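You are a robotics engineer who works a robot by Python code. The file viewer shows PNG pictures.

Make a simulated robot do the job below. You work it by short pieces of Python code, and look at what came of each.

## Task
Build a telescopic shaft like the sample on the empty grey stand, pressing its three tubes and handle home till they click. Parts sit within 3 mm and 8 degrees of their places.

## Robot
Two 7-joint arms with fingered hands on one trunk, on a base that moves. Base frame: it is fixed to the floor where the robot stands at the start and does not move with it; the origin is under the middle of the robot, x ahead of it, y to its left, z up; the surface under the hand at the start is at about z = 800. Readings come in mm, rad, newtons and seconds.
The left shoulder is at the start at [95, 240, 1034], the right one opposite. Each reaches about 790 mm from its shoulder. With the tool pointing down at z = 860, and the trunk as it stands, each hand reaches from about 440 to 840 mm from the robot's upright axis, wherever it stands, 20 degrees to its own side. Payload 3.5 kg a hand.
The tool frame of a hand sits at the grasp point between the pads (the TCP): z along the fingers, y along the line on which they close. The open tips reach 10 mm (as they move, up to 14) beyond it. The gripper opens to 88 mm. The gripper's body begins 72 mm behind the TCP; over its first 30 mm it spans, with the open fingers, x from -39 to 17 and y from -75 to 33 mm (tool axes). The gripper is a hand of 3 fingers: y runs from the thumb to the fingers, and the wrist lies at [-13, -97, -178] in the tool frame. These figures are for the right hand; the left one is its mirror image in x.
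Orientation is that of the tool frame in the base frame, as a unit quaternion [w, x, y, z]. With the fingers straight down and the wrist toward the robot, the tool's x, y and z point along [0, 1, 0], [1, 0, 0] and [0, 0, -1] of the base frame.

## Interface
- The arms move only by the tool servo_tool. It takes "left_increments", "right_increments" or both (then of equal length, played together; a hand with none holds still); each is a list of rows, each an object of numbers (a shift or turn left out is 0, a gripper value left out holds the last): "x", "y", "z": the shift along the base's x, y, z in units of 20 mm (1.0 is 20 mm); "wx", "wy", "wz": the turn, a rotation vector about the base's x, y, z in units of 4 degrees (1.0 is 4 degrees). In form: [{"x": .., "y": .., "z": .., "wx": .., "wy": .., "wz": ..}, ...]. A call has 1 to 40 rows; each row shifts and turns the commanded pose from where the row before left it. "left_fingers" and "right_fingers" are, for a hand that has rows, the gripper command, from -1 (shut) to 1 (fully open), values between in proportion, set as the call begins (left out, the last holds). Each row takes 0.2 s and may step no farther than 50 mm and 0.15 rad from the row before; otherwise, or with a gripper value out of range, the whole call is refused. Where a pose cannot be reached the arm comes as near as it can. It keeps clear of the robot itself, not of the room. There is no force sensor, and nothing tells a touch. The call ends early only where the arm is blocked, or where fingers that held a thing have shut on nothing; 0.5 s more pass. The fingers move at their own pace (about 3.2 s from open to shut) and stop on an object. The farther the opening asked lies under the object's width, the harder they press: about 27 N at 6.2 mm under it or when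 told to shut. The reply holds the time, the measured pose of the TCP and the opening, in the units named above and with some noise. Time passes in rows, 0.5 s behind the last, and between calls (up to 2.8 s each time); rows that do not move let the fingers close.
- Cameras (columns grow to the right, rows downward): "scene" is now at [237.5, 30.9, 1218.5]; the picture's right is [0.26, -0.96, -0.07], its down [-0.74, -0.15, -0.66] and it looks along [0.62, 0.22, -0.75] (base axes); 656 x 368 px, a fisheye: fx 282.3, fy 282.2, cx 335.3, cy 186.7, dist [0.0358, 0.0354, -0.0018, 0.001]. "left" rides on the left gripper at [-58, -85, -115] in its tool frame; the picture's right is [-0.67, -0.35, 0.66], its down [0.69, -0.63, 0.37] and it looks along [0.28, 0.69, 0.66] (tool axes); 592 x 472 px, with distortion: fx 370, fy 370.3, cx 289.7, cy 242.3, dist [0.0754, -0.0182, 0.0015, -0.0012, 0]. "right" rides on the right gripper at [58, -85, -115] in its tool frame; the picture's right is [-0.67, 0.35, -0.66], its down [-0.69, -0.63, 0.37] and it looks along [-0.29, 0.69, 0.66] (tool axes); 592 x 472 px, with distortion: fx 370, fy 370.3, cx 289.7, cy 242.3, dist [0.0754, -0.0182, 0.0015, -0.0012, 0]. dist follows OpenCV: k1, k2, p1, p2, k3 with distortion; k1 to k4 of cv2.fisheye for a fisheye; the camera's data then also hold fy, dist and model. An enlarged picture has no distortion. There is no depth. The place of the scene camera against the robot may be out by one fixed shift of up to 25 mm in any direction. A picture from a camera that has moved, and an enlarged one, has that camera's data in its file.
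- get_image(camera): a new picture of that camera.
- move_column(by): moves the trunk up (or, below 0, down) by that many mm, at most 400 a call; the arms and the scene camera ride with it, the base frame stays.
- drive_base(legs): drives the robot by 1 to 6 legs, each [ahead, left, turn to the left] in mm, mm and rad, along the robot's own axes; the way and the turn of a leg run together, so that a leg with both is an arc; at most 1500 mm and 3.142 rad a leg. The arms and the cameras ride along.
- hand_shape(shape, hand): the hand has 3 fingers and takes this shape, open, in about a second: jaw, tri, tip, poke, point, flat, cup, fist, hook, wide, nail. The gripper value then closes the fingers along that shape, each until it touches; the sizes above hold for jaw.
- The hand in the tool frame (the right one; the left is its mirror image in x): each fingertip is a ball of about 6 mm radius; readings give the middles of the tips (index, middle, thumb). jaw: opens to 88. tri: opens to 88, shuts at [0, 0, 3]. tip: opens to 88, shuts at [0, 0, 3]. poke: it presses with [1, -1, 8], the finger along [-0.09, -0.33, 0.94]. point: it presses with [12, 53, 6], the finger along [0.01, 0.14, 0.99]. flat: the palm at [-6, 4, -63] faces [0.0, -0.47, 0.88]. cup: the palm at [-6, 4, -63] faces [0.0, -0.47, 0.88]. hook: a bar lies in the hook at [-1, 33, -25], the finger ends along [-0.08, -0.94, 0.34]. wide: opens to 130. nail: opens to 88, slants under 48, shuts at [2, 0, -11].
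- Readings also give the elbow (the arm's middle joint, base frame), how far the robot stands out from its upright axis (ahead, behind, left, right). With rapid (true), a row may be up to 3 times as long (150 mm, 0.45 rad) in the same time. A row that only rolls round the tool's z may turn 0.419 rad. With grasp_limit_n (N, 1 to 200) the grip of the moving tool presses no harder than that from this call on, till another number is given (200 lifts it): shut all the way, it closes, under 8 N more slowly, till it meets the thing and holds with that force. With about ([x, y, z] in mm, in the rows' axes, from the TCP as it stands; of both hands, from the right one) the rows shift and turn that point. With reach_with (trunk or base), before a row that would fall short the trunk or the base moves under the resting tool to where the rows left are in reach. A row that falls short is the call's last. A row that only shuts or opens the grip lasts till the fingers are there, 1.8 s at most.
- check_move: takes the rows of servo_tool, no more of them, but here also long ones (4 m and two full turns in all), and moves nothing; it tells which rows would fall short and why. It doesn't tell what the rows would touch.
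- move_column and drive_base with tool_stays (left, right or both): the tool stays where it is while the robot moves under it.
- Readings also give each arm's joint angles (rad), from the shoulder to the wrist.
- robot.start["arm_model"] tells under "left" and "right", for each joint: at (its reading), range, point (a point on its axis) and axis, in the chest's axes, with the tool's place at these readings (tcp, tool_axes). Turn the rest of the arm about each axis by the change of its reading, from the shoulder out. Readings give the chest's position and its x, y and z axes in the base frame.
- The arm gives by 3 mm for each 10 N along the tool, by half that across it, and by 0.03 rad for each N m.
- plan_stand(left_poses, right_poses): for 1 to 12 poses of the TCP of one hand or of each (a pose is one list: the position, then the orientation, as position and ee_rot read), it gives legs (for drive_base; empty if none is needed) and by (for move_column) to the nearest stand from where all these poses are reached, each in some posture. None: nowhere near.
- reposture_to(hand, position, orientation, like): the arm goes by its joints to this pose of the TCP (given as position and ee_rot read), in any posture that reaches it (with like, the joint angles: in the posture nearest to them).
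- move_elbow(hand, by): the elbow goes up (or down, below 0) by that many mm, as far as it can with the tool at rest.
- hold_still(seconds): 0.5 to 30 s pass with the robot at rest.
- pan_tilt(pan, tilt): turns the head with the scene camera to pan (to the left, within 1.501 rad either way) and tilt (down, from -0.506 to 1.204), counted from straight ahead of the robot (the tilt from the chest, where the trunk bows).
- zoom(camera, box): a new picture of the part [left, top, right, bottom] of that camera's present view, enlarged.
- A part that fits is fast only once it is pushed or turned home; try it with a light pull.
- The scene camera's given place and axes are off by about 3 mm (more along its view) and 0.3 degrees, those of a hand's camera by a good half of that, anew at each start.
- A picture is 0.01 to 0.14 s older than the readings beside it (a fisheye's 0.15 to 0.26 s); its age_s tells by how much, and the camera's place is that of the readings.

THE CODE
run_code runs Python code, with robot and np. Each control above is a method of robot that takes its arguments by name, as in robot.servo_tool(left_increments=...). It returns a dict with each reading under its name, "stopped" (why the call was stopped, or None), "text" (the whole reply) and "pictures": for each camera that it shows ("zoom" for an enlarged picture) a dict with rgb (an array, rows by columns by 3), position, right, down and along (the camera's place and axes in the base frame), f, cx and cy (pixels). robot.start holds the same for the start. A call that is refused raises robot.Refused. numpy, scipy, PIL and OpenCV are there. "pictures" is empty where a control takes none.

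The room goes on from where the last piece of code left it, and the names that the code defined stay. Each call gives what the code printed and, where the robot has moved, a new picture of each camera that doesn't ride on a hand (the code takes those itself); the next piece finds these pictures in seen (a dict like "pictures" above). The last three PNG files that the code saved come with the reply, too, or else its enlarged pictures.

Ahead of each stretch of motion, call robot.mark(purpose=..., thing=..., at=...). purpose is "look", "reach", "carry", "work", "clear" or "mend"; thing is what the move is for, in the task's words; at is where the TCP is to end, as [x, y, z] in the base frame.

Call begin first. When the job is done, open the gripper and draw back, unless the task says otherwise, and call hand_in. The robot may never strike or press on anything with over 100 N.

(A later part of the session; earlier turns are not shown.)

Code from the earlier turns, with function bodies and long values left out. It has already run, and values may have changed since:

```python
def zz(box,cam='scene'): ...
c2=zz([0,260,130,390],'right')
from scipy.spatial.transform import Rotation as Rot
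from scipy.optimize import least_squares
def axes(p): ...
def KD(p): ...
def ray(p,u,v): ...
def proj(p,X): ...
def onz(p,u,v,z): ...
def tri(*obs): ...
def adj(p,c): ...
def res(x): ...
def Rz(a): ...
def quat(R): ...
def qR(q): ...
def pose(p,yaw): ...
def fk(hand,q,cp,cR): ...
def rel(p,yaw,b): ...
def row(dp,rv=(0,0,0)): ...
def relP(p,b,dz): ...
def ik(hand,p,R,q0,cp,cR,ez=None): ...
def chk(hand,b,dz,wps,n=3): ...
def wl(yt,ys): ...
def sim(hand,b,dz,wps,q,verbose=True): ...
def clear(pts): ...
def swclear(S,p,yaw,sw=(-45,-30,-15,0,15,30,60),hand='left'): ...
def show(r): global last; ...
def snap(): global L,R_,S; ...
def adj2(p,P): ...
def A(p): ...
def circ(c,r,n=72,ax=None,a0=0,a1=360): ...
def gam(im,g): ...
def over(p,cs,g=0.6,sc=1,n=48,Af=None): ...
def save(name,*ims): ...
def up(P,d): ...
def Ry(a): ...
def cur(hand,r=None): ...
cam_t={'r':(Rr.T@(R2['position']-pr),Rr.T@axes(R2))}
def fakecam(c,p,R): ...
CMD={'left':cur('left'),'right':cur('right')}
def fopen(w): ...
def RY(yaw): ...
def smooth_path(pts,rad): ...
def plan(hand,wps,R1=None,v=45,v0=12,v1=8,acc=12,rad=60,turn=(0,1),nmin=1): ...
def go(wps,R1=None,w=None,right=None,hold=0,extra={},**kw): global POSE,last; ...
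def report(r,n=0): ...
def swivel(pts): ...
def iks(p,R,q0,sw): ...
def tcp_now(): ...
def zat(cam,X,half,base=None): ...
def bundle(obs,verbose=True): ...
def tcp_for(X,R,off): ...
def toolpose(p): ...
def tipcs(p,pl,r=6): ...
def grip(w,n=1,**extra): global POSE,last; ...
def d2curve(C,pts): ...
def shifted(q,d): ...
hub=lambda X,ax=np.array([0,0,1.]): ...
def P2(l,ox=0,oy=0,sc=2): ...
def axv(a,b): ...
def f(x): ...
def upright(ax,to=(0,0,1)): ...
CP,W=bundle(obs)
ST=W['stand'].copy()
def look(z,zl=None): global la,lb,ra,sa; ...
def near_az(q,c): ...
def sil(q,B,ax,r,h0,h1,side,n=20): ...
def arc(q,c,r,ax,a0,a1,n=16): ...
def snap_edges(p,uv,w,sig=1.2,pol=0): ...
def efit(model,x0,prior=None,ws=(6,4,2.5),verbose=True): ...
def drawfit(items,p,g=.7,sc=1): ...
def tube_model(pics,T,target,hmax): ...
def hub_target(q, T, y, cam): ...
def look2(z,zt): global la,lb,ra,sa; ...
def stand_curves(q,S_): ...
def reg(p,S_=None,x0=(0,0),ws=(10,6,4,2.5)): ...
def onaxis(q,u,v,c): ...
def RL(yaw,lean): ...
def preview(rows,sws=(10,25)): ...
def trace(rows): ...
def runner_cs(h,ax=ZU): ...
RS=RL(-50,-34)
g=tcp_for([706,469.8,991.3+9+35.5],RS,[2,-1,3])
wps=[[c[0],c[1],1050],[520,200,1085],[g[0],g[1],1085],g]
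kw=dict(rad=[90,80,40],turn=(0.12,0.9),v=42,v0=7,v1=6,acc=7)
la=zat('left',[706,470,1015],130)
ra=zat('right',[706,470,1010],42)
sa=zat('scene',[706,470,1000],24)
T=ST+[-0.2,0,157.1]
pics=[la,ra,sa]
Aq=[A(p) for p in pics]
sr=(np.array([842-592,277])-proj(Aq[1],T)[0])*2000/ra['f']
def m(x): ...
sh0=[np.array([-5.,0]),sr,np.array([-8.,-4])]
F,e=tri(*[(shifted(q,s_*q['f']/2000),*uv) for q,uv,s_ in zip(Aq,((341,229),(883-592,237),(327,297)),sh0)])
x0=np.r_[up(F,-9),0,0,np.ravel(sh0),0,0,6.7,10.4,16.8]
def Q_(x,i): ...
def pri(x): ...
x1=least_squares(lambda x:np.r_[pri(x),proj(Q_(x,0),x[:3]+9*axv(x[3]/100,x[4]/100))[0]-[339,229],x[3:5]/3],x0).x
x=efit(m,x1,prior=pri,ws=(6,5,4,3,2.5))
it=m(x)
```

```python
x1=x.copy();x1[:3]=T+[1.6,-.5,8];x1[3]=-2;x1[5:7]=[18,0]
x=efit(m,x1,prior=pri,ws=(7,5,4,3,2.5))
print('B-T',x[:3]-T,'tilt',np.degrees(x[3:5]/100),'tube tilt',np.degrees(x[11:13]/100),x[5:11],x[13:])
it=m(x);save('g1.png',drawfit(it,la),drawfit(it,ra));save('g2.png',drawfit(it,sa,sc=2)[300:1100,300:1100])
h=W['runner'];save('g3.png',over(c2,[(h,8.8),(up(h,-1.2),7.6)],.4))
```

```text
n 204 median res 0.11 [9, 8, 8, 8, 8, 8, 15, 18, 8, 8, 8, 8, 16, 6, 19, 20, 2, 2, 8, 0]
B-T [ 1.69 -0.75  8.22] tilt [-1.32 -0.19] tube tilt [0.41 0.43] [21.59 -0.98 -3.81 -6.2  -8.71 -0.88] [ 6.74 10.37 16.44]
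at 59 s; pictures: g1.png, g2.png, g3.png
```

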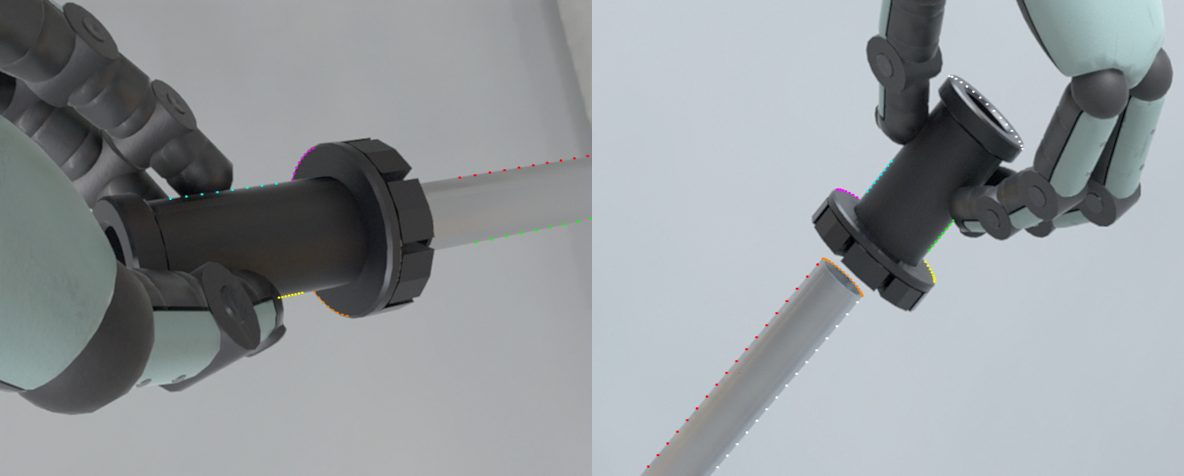

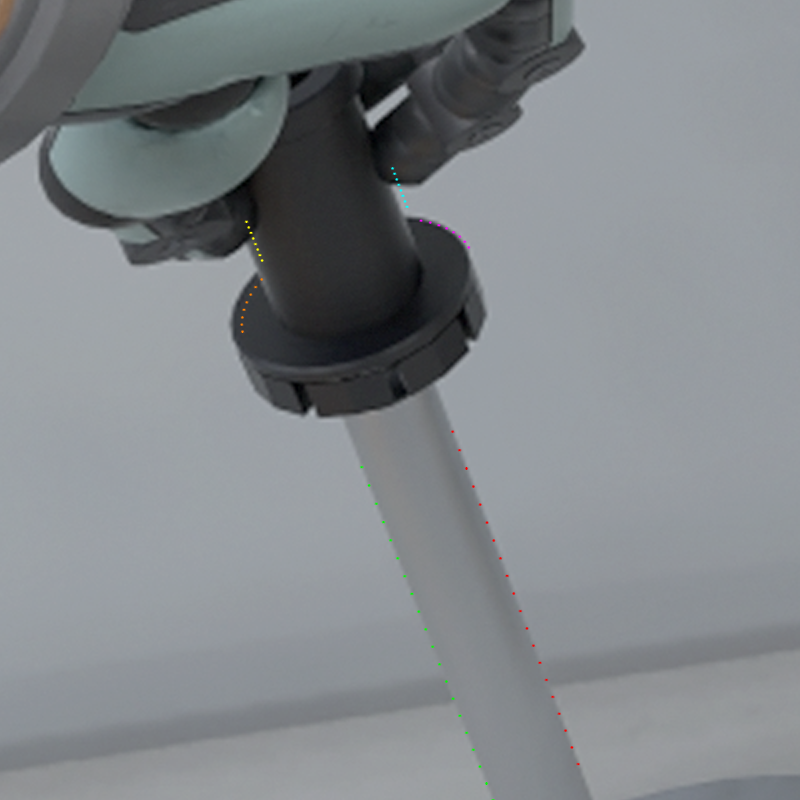

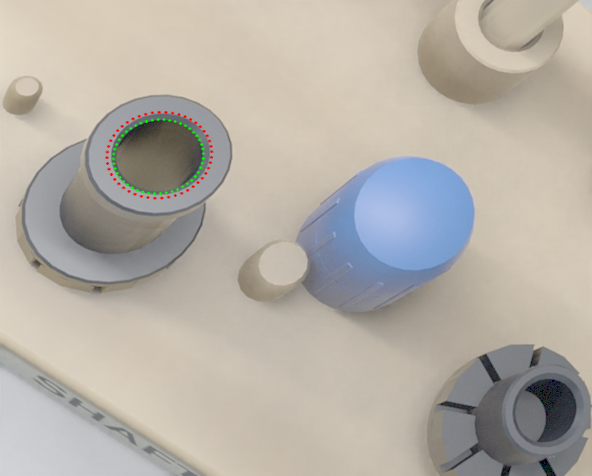

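```python
old=(la,ra,sa)
la=zat('left',[706,470,1015],130);ra=zat('right',[706,470,1010],42);sa=zat('scene',[706,470,1000],24)
for a,b in zip(old,(la,ra,sa)):
    print(a['position']-b['position'],a['age_s'],b['age_s'],a['cx']-b['cx'],np.abs(a['rgb'].astype(float)-b['rgb']).mean(),np.percentile(np.abs(a['rgb'].astype(float)-b['rgb']),99.9))
save('g1.png',*[np.clip(128+4*(a['rgb'].astype(float)-b['rgb']),0,255).astype(np.uint8) for a,b in zip(old,(la,ra,sa))])
```

```text
[0. 0. 0.] 0.03 0.03 0.0 0.9934147645544704 4.0
[0. 0. 0.] 0.017 0.017 0.0 25.87084090392914 36.0
[0. 0. 0.] 0.205 0.205 0.0 0.7987262666071783 3.0
at 59 s; pictures: g1.png
```

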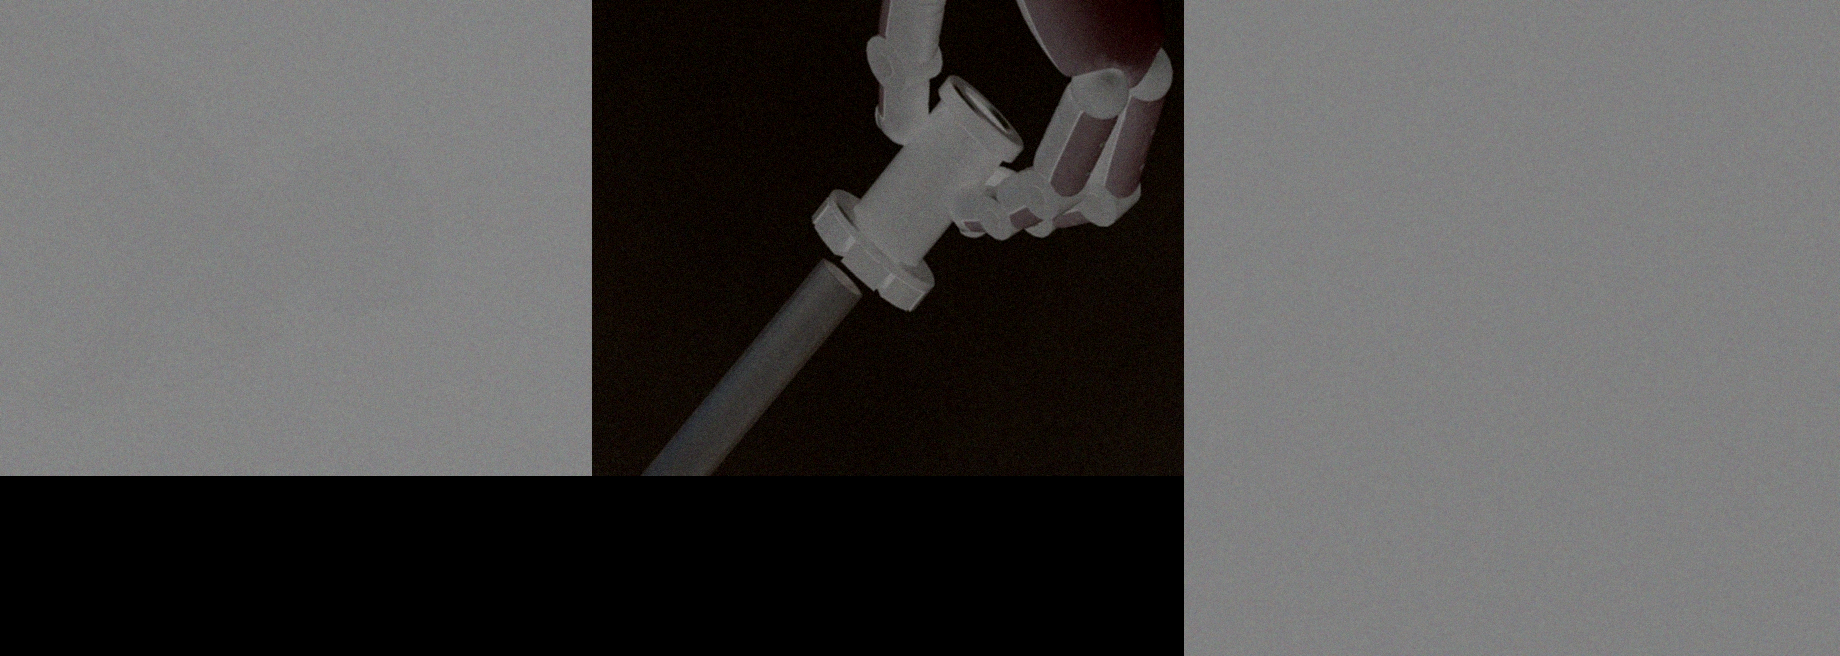

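```python
c=CMD['left'][0];d=np.array([-0.6,0.5,0]);Rn=Ry(1.5)@CMD['left'][1]
robot.mark(purpose='carry',thing='black runner sleeve',at=[float(v) for v in c+d+[0,0,-138]])
r=go([c+d+[0,0,-3],c+d+[0,0,-26]],Rn,v=6,v0=3,v1=6,acc=.7,rad=1.5,turn=(0,0.15))
la=zat('left',[706,470,990],130);ra=zat('right',[706,470,950],60);sa=zat('scene',[706,470,950],32)
save('g1.png',gam(la['rgb'],.6),gam(ra['rgb'],.7));save('g2.png',gam(sa['rgb'],.6))
```

```text
[21] t=60.6 rows=6 stop=None tcp=[ 703.2  468.2 1011.3] err=[-0.29  0.81  0.13] rerr=[-0.27 -0.11  0.07] w=13.8
    tips [[-4.7, 13.9, 3.6], [9.4, 12.8, 3.1], [-0.2, -16.0, 2.9]] elbow [361.7, 608.2, 1320.9] q [1.018, 1.471, -1.51, 1.494, 0.88, -0.415, 0.445] chest [-14.5, 213.5, 1305.4]
at 61 s; pictures: scene, g1.png, g2.png
```

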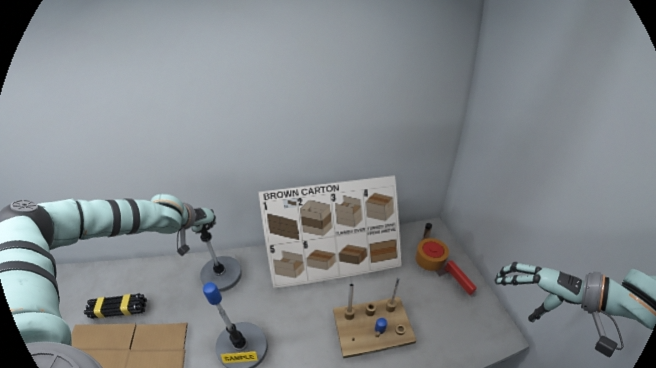

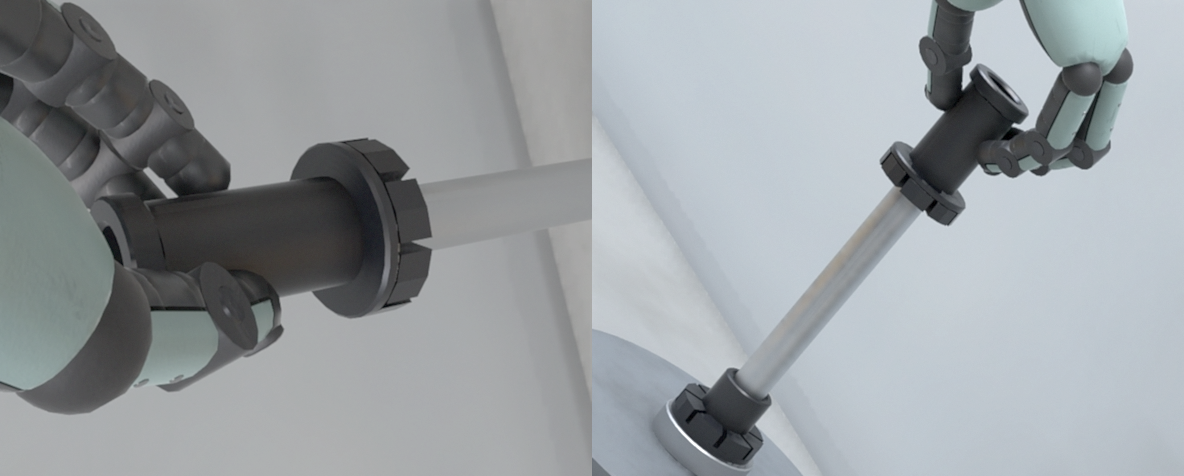

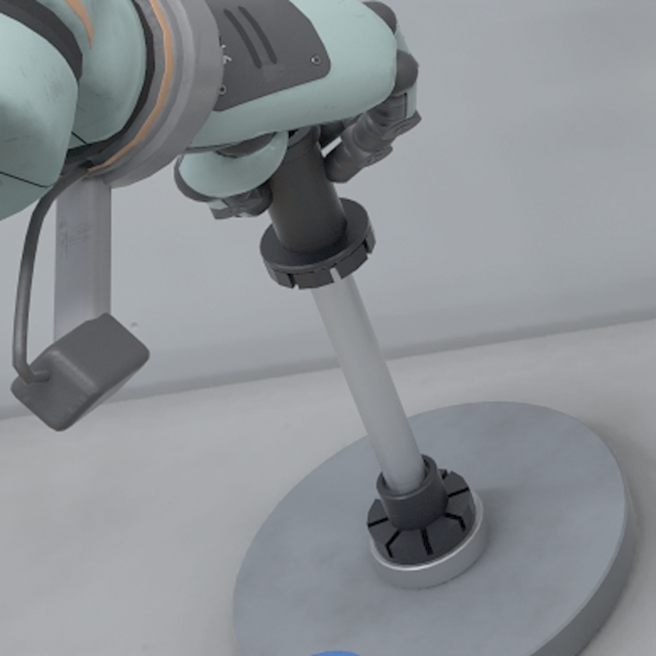

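```python
c=CMD['left'][0];g=c+[0.2,0,-112]
robot.mark(purpose='carry',thing='black runner sleeve',at=[float(v) for v in g])
r=go([g],v=14,v0=8,v1=3,acc=3)
la=zat('left',[706,470,880],130);ra=zat('right',[706,470,925],60);sa=zat('scene',[706,470,915],32)
save('g1.png',gam(la['rgb'],.6),gam(ra['rgb'],.7));save('g2.png',gam(sa['rgb'],.6))
```

```text
[22] t=62.9 rows=10 stop=None tcp=[704.2 467.3 900. ] err=[ 0.51 -0.09  0.83] rerr=[-0.27 -0.11  0.07] w=13.9
    tips [[-4.7, 13.9, 3.6], [9.4, 12.8, 3.1], [-0.2, -16.0, 2.9]] elbow [372.2, 583.2, 1231.6] q [0.74, 1.213, -1.326, 1.211, 0.543, -0.302, 0.571] chest [-14.7, 213.4, 1305.4]
at 63 s; pictures: scene, g1.png, g2.png
```

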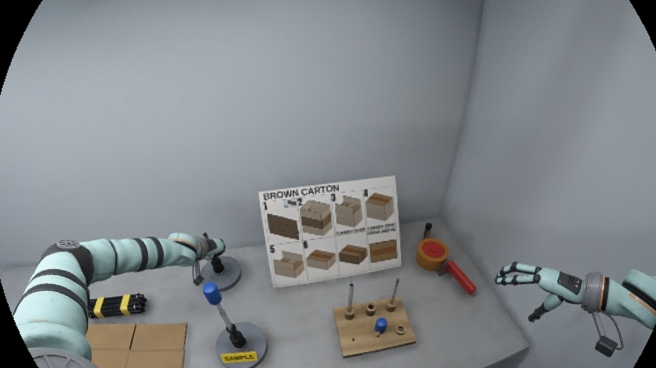

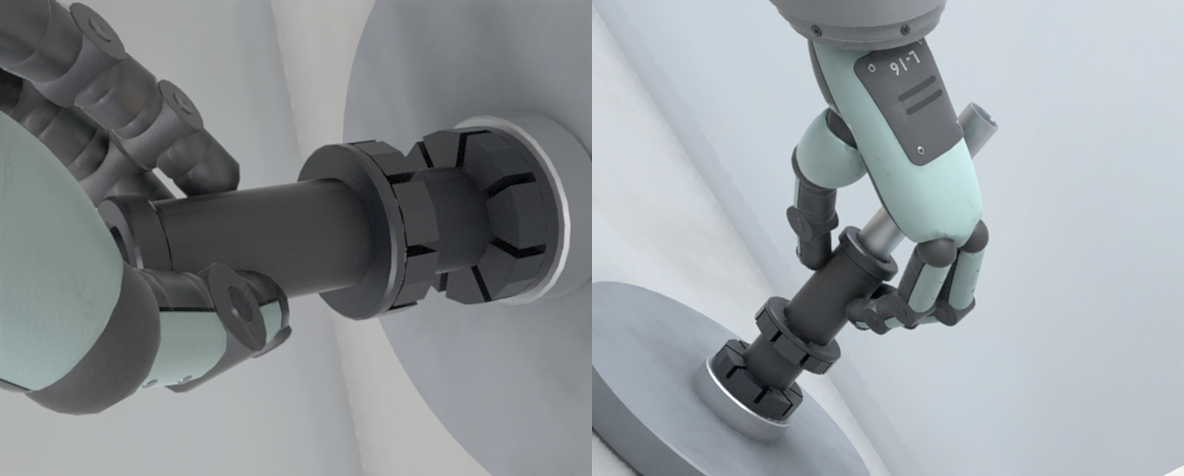

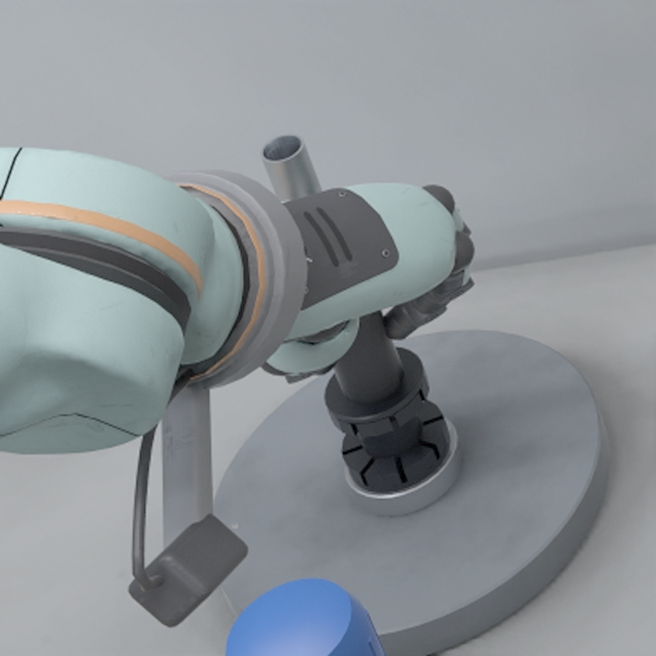

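```python
robot.mark(purpose='clear',thing='black runner sleeve',at=[695,458,1060])
r=grip(42)
g=tcp_for([501.2,82.1,955.2],RY(-20),[2,-0.7,0]);c=CMD['left'][0]
wps=[[c[0]-14,c[1]-12,1090],[g[0],g[1],1075],g]
kw=dict(rad=[75,75],turn=(0.2,0.8),v=42,v0=8,v1=5,acc=7)
lp=plan('left',wps,RY(-20),**kw);t=robot.check_move(left_increments=lp[0])['text'];print(len(lp[0]),t)
def camclear(rows):
    p,R=CMD['left'];o=[]
    for w_ in rows:
        p=p+20*np.array([w_['x'],w_['y'],w_['z']]);R=Rot.from_rotvec(np.radians(4*np.array([w_['wx'],w_['wy'],w_['wz']]))).as_matrix()@R
        k=p+R@(cam_t['l'][0]-20*cam_t['l'][1][:,2]);o.append(round(np.linalg.norm(k-[445,383,min(k[2],1087)])))
    return min(o)
preview(lp[0],(20,));cc=camclear(lp[0]);print(cc)
if t.startswith('every') and cc>85:
    robot.mark(purpose='reach',thing='middle tube',at=[float(v) for v in g])
    r=go(wps,RY(-20),hold=1,**kw);snap()
    la=zat('left',[501,82,925],150);ra=zat('right',[501,82,940],55);rb=zat('right',[706,470,915],60);sa=zat('scene',[706,470,915],32)
    save('g1.png',gam(la['rgb'],.7),gam(ra['rgb'],.7));save('g2.png',gam(rb['rgb'],.6),gam(sa['rgb'],.6))
```

```text
[23] t=64.4 rows=1 stop=None tcp=[704.  468.4 898.4] err=[ 0.31  1.01 -0.77] rerr=[-0.27 -0.11  0.07] w=40.4
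    tips [[-6.0, 27.1, 2.9], [9.9, 26.9, 3.6], [1.6, -28.5, 3.2]] elbow [372.2, 583.2, 1231.6] q [0.738, 1.213, -1.328, 1.208, 0.543, -0.298, 0.571] chest [-14.6, 213.4, 1305.4]
21 every row is in reach
left fingertips at the last pose, as now bent (base frame): [[524.0, 67.0, 952.0], [529.0, 80.0, 951.0], [475.0, 91.0, 951.0]]
20 [147, 150, 155, 164, 179, 196, 200, 191, 186, 187, 194, 204, 215, 227, 237, 234, 220, 204, 191, 183, 179] [ 1.39  0.66 -1.77  1.67  1.02 -1.25  2.15] 0.0 [ 434.  369. 1284.]
110
[24] t=69.5 rows=22 stop=None tcp=[501.2  81.1 954.7] err=[ 0.03  1.12 -0.5 ] rerr=[ 0.04 -0.25  0.21] w=40.2
    tips [[-6.0, 27.1, 2.9], [9.9, 26.9, 3.6], [0.3, -27.7, 3.2]] elbow [426.6, 396.0, 1234.8] q [1.18, 0.677, -1.501, 1.689, 0.979, -1.415, 2.028] chest [-15.1, 211.6, 1306.2]
at 70 s; pictures: scene, h.png, g1.png, g2.png
```

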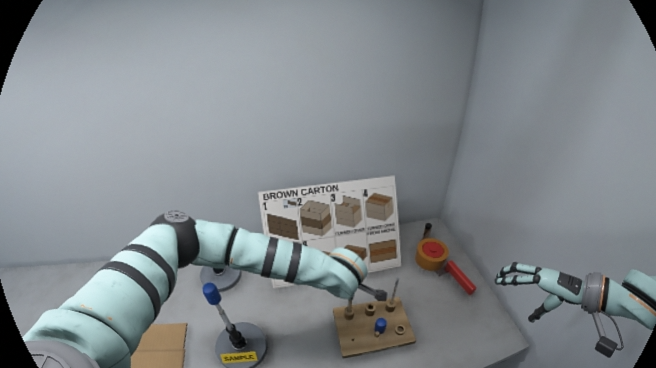

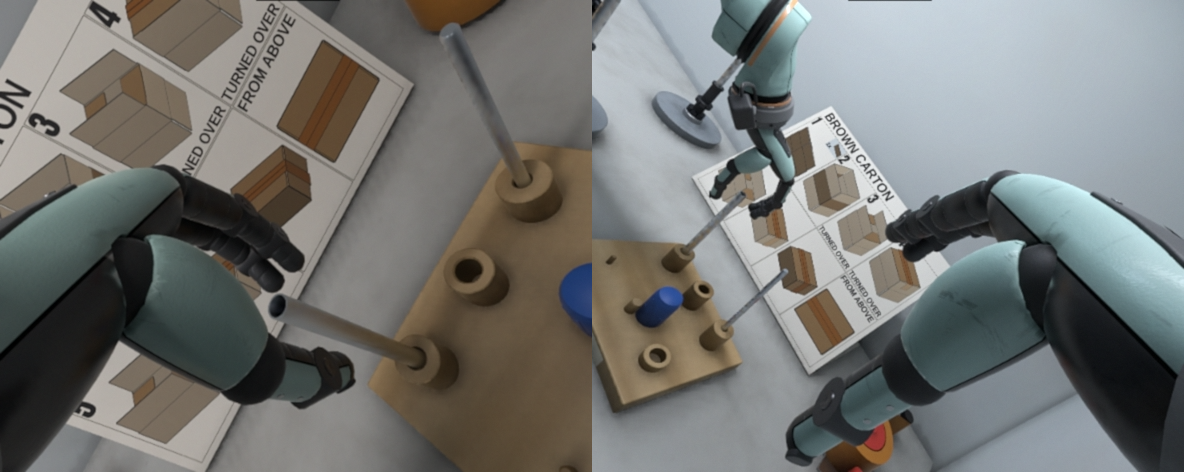

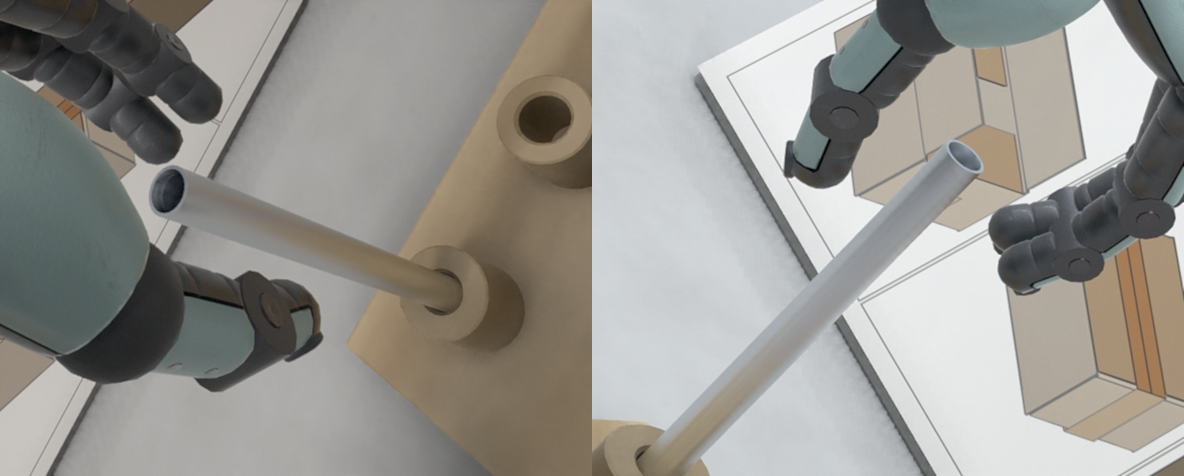

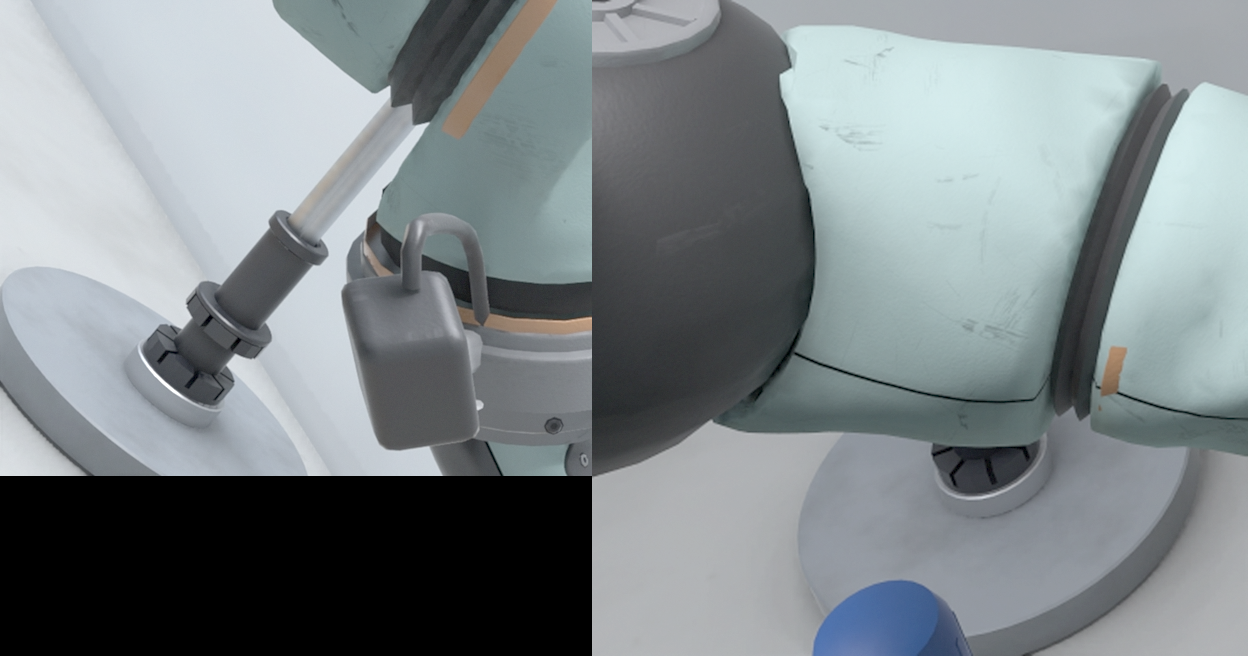

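```python
X,e=tri((A(la),168,191),(A(ra),966-592,157));t,R=toolpose(la);print(X,e,t,R.T@(X-t))
Y=onz(A(la),444,292,850.3);print(Y,R.T@(Y-t))
lb=zat('left',W['small'],50);print(proj(A(lb),W['small']));save('g1.png',lb['rgb'])
qr,xr=reg(rb);print(xr,onaxis(qr,299.5,233,ST)-ST)
```

```text
[500.49  80.96 970.73] [0.31, 0.31] [501.    78.74 954.  ] [  1.96  -1.22 -16.73]
[500.29  80.78 850.3 ] [  1.42  -1.42 103.7 ]
[[297.01 202.11]]
[ 3.51 -1.01] [-0.31  0.26 81.73]
at 70 s; pictures: g1.png
```

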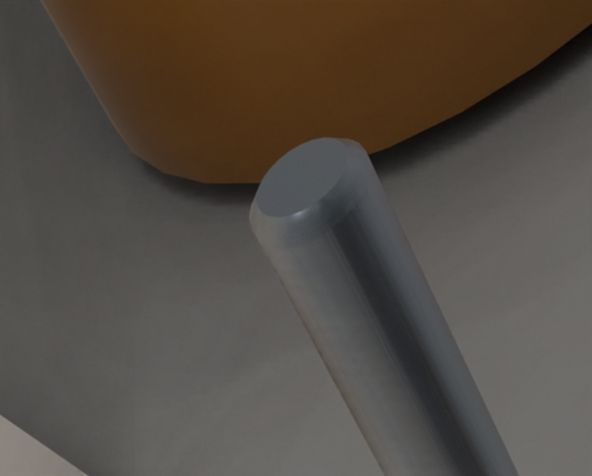

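```python
robot.mark(purpose='reach',thing='middle tube',at=[float(v) for v in CMD['left'][0]])
r=grip(1.0,grasp_limit_n=7)
la=zat('left',[501,82,945],100);ra=zat('right',[501,82,940],55)
save('g1.png',gam(la['rgb'],.7),gam(ra['rgb'],.7));print(r['text'])
```

```text
[25] t=71.6 rows=1 stop=None tcp=[501.2  81.2 954.6] err=[ 0.03  1.22 -0.6 ] rerr=[ 0.04 -0.25  0.21] w=1.5
    tips [[-5.1, 7.0, 2.6], [9.0, 5.8, 3.4], [-1.1, -8.5, 2.1]] elbow [426.6, 396.0, 1234.8] q [1.18, 0.677, -1.503, 1.689, 0.979, -1.415, 2.028] chest [-15.0, 211.7, 1306.2]
time_s: 71.6
left_position: [501.2, 81.2, 954.6]
left_ee_rot: [0.001, 0.818, 0.575, 0.002]
left_grip_width: 1.5
left_shape: jaw
left_fingertips: [[-5.1, 7.0, 2.6], [9.0, 5.8, 3.4], [-1.1, -8.5, 2.1]]
left_joint angles: [1.18, 0.677, -1.503, 1.689, 0.979, -1.415, 2.028]
left_elbow: [426.6, 396.0, 1234.8]
right_position: [288.7, -168.9, 1130.4]
right_ee_rot: [0.099, 0.45, 0.865, 0.201]
right_grip_width: 87.7
right_shape: jaw
right_fingertips: [[5.1, 48.6, 1.9], [-9.7, 49.7, 2.7], [0.0, -50.3, 0.5]]
right_joint angles: [2.019, 1.503, -2.52, 2.096, -2.215, -0.459, -2.337]
right_elbow: [-49.6, -302.6, 1443.9]
left joints allow a turn about the tool's z of: [0.873, -0.873]
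trunk travel left (down, up): [-379.0, 75.0]
robot x, y, heading: [2.0, 202.7, -0.426]
stands out: [540.0, 256.0, 416.0, 563.0]
chest position: [-15.0, 211.7, 1306.2]
chest axes: [[0.9095, -0.4153, -0.0185], [0.4154, 0.9096, 0.0008], [0.0165, -0.0084, 0.9998]]
head pan, tilt: [0.271, 0.579]
at 72 s; pictures: scene, g1.png
```

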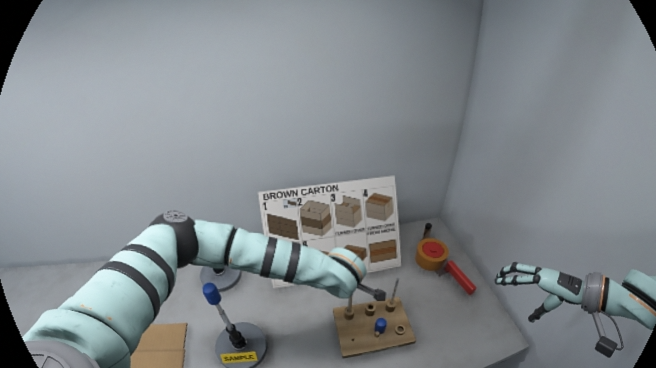

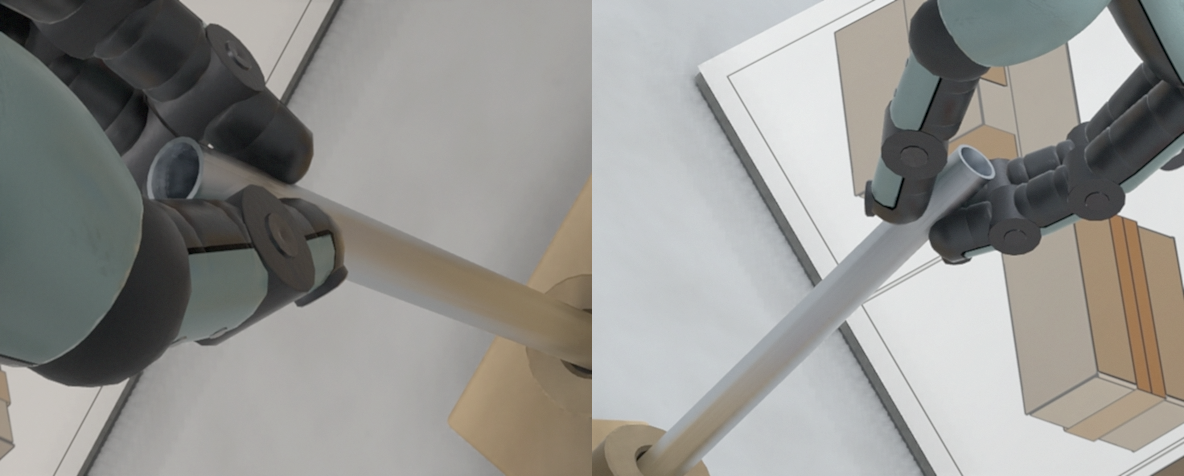

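```python
c=CMD['left'][0];l_old=la
robot.mark(purpose='carry',thing='middle tube',at=[706,468,1012])
r=go([c+[0,0,20]],v=8,v0=6,v1=7,acc=2)
la=zat('left',[501,82,965],100);ra=zat('right',[501,82,940],55)
save('g1.png',gam(la['rgb'],.7),gam(ra['rgb'],.7));print(la['cx'],la['cy'],l_old['cx'],l_old['cy'])
```

```text
[26] t=72.6 rows=3 stop=None tcp=[500.1  80.  974.3] err=[-1.07  0.02 -0.9 ] rerr=[ 0.04 -0.25  0.21] w=1.5
    tips [[-5.1, 7.0, 2.6], [9.5, 5.4, 4.2], [-1.1, -8.5, 2.1]] elbow [430.0, 400.7, 1243.9] q [1.208, 0.702, -1.482, 1.731, 1.028, -1.456, 2.032] chest [-15.1, 211.7, 1306.2]
218.6 7.4 218.6 4.6
at 73 s; pictures: scene, g1.png
```

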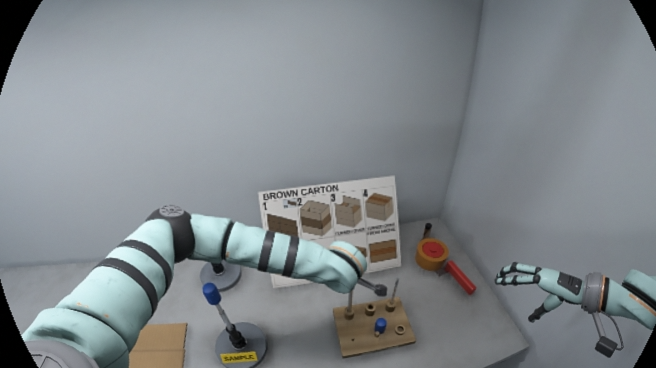

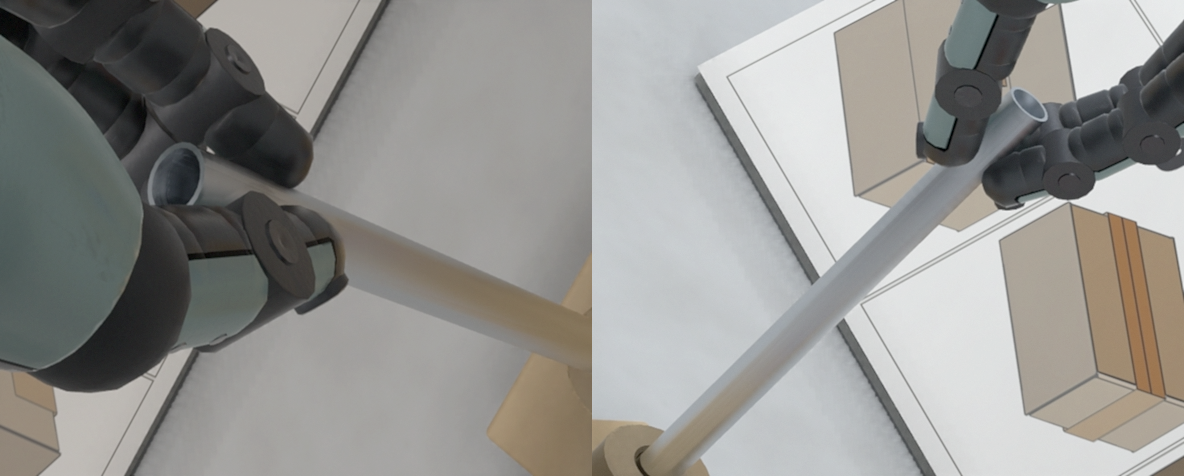

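```python
g=tcp_for([706.3,469.3,1135],RY(-20),[1.5,-1.5,0]);c=CMD['left'][0]
wps=[[c[0],c[1],1110],[g[0]-3,g[1]-5,1175],g]
kw=dict(rad=[100,38],v=38,v0=8,v1=5,acc=5)
lp=plan('left',wps,RY(-20),**kw);t=robot.check_move(left_increments=lp[0])['text'];print(len(lp[0]),t)
def look(z):
    global la,lb,ra,sa
    la=zat('left',[706,470,z+40],125);lb=zat('left',[706,470,z+3],45);ra=zat('right',[706,470,z+10],42);sa=zat('scene',[706,470,z+20],28)
    save('g1.png',gam(la['rgb'],.8),gam(lb['rgb'],.8));save('g2.png',gam(ra['rgb'],1),gam(sa['rgb'],.8))
if t.startswith('every'):
    r=go(wps,RY(-20),hold=2,**kw);snap();look(991)
```

```text
21 every row is in reach
left fingertips at the last pose, as now bent (base frame): [[712.0, 461.0, 1131.0], [715.0, 474.0, 1130.0], [699.0, 469.0, 1132.0]]
[27] t=78.0 rows=23 stop=None tcp=[ 706.7  468.1 1134.9] err=[-0.5   0.72 -0.1 ] rerr=[-0.03 -0.16  0.21] w=1.3
    tips [[-5.1, 7.0, 2.6], [10.2, 5.5, 2.9], [0.1, -7.7, 2.5]] elbow [351.9, 614.9, 1351.4] q [1.093, 1.559, -1.203, 1.351, 1.89, -0.904, 0.4] chest [-13.1, 214.4, 1304.8]
at 78 s; pictures: scene, h.png, g1.png, g2.png
```

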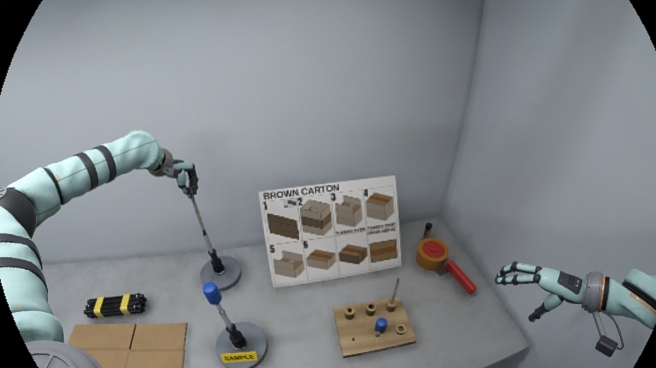

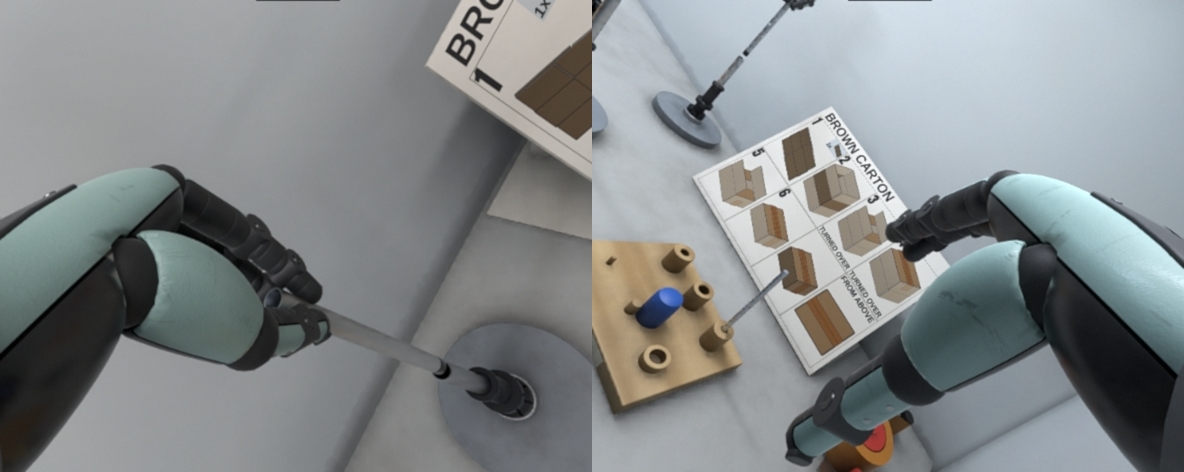

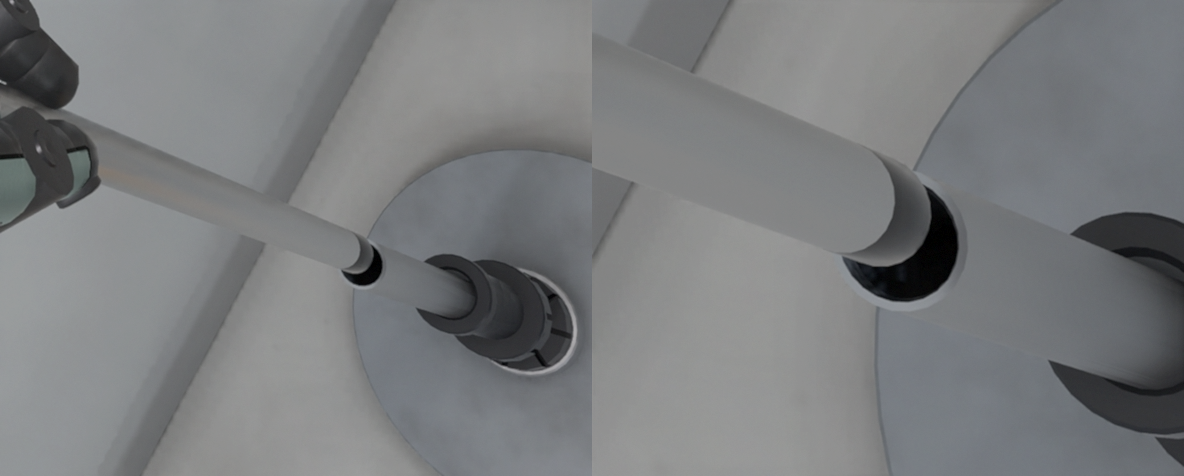

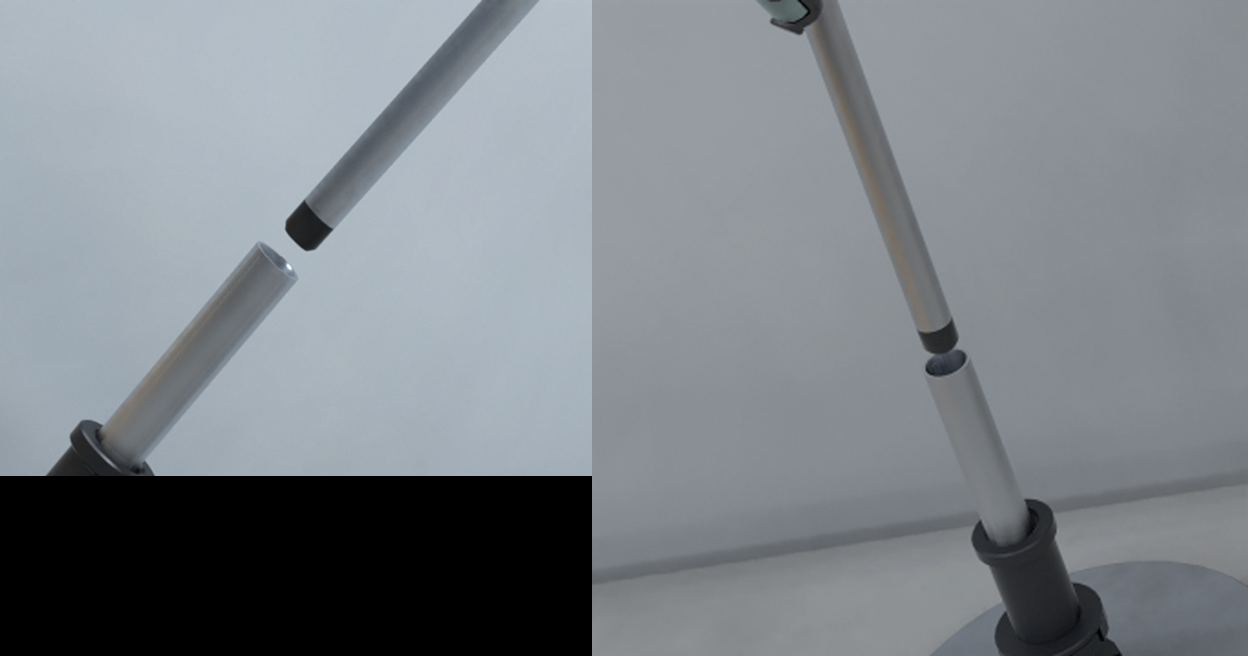

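```python
def fit_pair(T,tuv,buv,r_in,r_t,r_bore,tlen,tilt0=(0,0),top=None):
    pics=[lb,ra,sa,la];Aq=[A(p) for p in pics]
    sh=[(np.array(uv)-proj(q,T)[0])*2000/q['f'] for q,uv in zip(Aq,tuv)]
    B,e=tri(*[(shifted(q,s_*q['f']/2000),*uv) for q,uv,s_ in zip(Aq,buv,sh)]);print('manual B-T',B-T,e,np.ravel(sh))
    def m(x):
        B=x[:3];ax=axv(x[3]/100,x[4]/100);tx=axv(x[11]/100,x[12]/100);out=[]
        for p,q in zip(pics,Aq):
            i='lrs'.index(p['cam']);q=shifted(q,x[5+2*i:7+2*i]*q['f']/2000)
            cs=[sil(q,B,ax,x[13],3,100 if p is not lb else 55,sd) for sd in(1,-1)]
            if p is not la:
                cs+=[arc(q,B,x[13],ax,-70,70)]
                if i==0: cs+=[arc(q,T,x[15],tx,-95,95,24)]
                else: cs+=[sil(q,T,tx,x[14],-tlen,-2,sd) for sd in(1,-1)]
            out+=[(p,proj(q,c)) for c in cs]
        return out
    x0=np.r_[B,tilt0,np.ravel(sh),0,0,r_in,r_t,r_bore]
    pri=lambda x:np.r_[(x[5:11]-x0[5:11])*[.3,.3,3,3,3,3],(x[11:]-x0[11:])/[1,1,.1,.1,.1]]
    x=efit(m,x0,prior=pri,ws=(9,7,5,4,3,2.5))
    ax=axv(x[3]/100,x[4]/100)
    print('B-T',x[:3]-T,'tip-T',x[:3]-10*ax-T,'tilt',np.degrees(x[3:5]/100),'target tilt',np.degrees(x[11:13]/100),x[5:11],x[13:])
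    it=m(x);save('g1.png',drawfit(it,la),drawfit(it,lb));save('g2.png',drawfit(it,ra),drawfit(it,sa))
    return x
T=ST+[-0.2,0,157.1]
x=fit_pair(T,[(902-592,239),(278,261),(946-592,363)],[(846-592,200),(319,213),(934-592,323)],5.1,6.7,5.8,55,tilt0=(2,-1))
```

```text
manual B-T [-1.35 -1.8  18.42] [0.3, 0.21, 0.45] [-3.33 -2.14  1.69 -1.2  -9.01 -1.79]
n 289 median res 0.24 [18, 14, 15, 23, 16, 14, 15, 20, 20, 20, 20, 13, 19, 16, 18, 17]
B-T [-1.09 -2.22 18.82] tip-T [-1.39 -2.25  8.83] tilt [1.72 0.19] target tilt [1.98 2.36] [ -7.74  -3.59   0.92  -1.28 -11.29  -0.89] [5.04 6.69 5.94]
at 78 s; pictures: g1.png, g2.png
```

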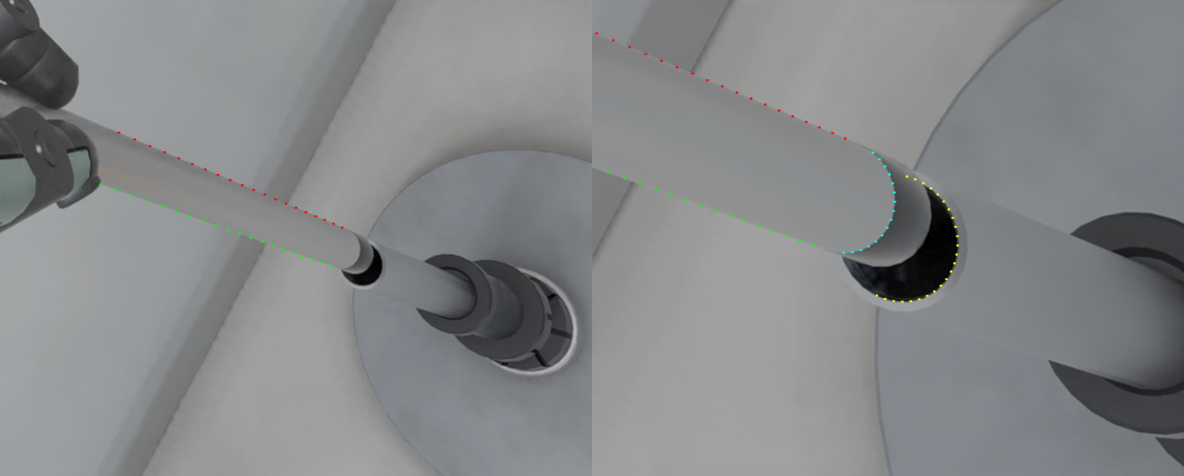

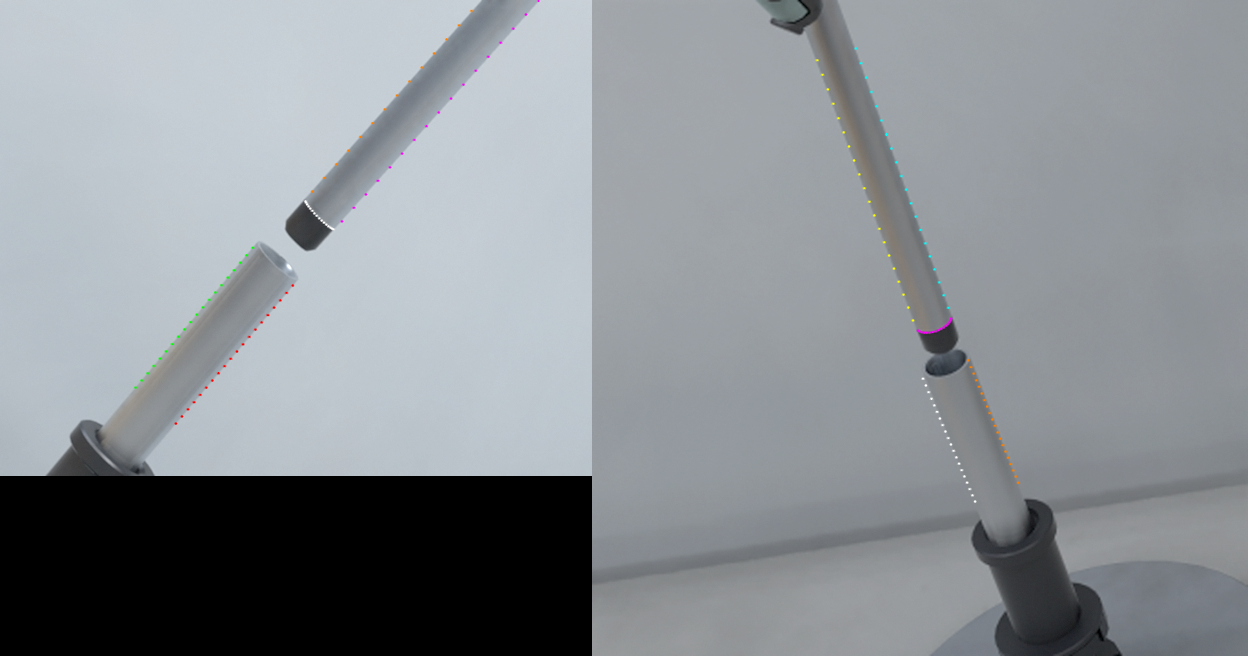

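```python
c=CMD['left'][0];d=np.array([1.5,2.1,0])
robot.mark(purpose='carry',thing='middle tube',at=[705,469.5,1012])
r=go([c+d+[0,0,-3],c+d+[0,0,-17]],v=4,v0=3,v1=4,acc=.5,rad=1.5)
look(991)
```

```text
[28] t=79.3 rows=5 stop=None tcp=[ 709.1  470.7 1116.5] err=[ 0.4   1.22 -1.5 ] rerr=[-0.03 -0.16  0.21] w=1.3
    tips [[-5.1, 7.0, 2.6], [10.2, 5.5, 2.9], [0.1, -7.7, 2.5]] elbow [352.2, 611.1, 1344.9] q [1.059, 1.541, -1.206, 1.333, 1.878, -0.86, 0.377] chest [-13.0, 214.4, 1304.8]
at 79 s; pictures: scene, g1.png, g2.png
```

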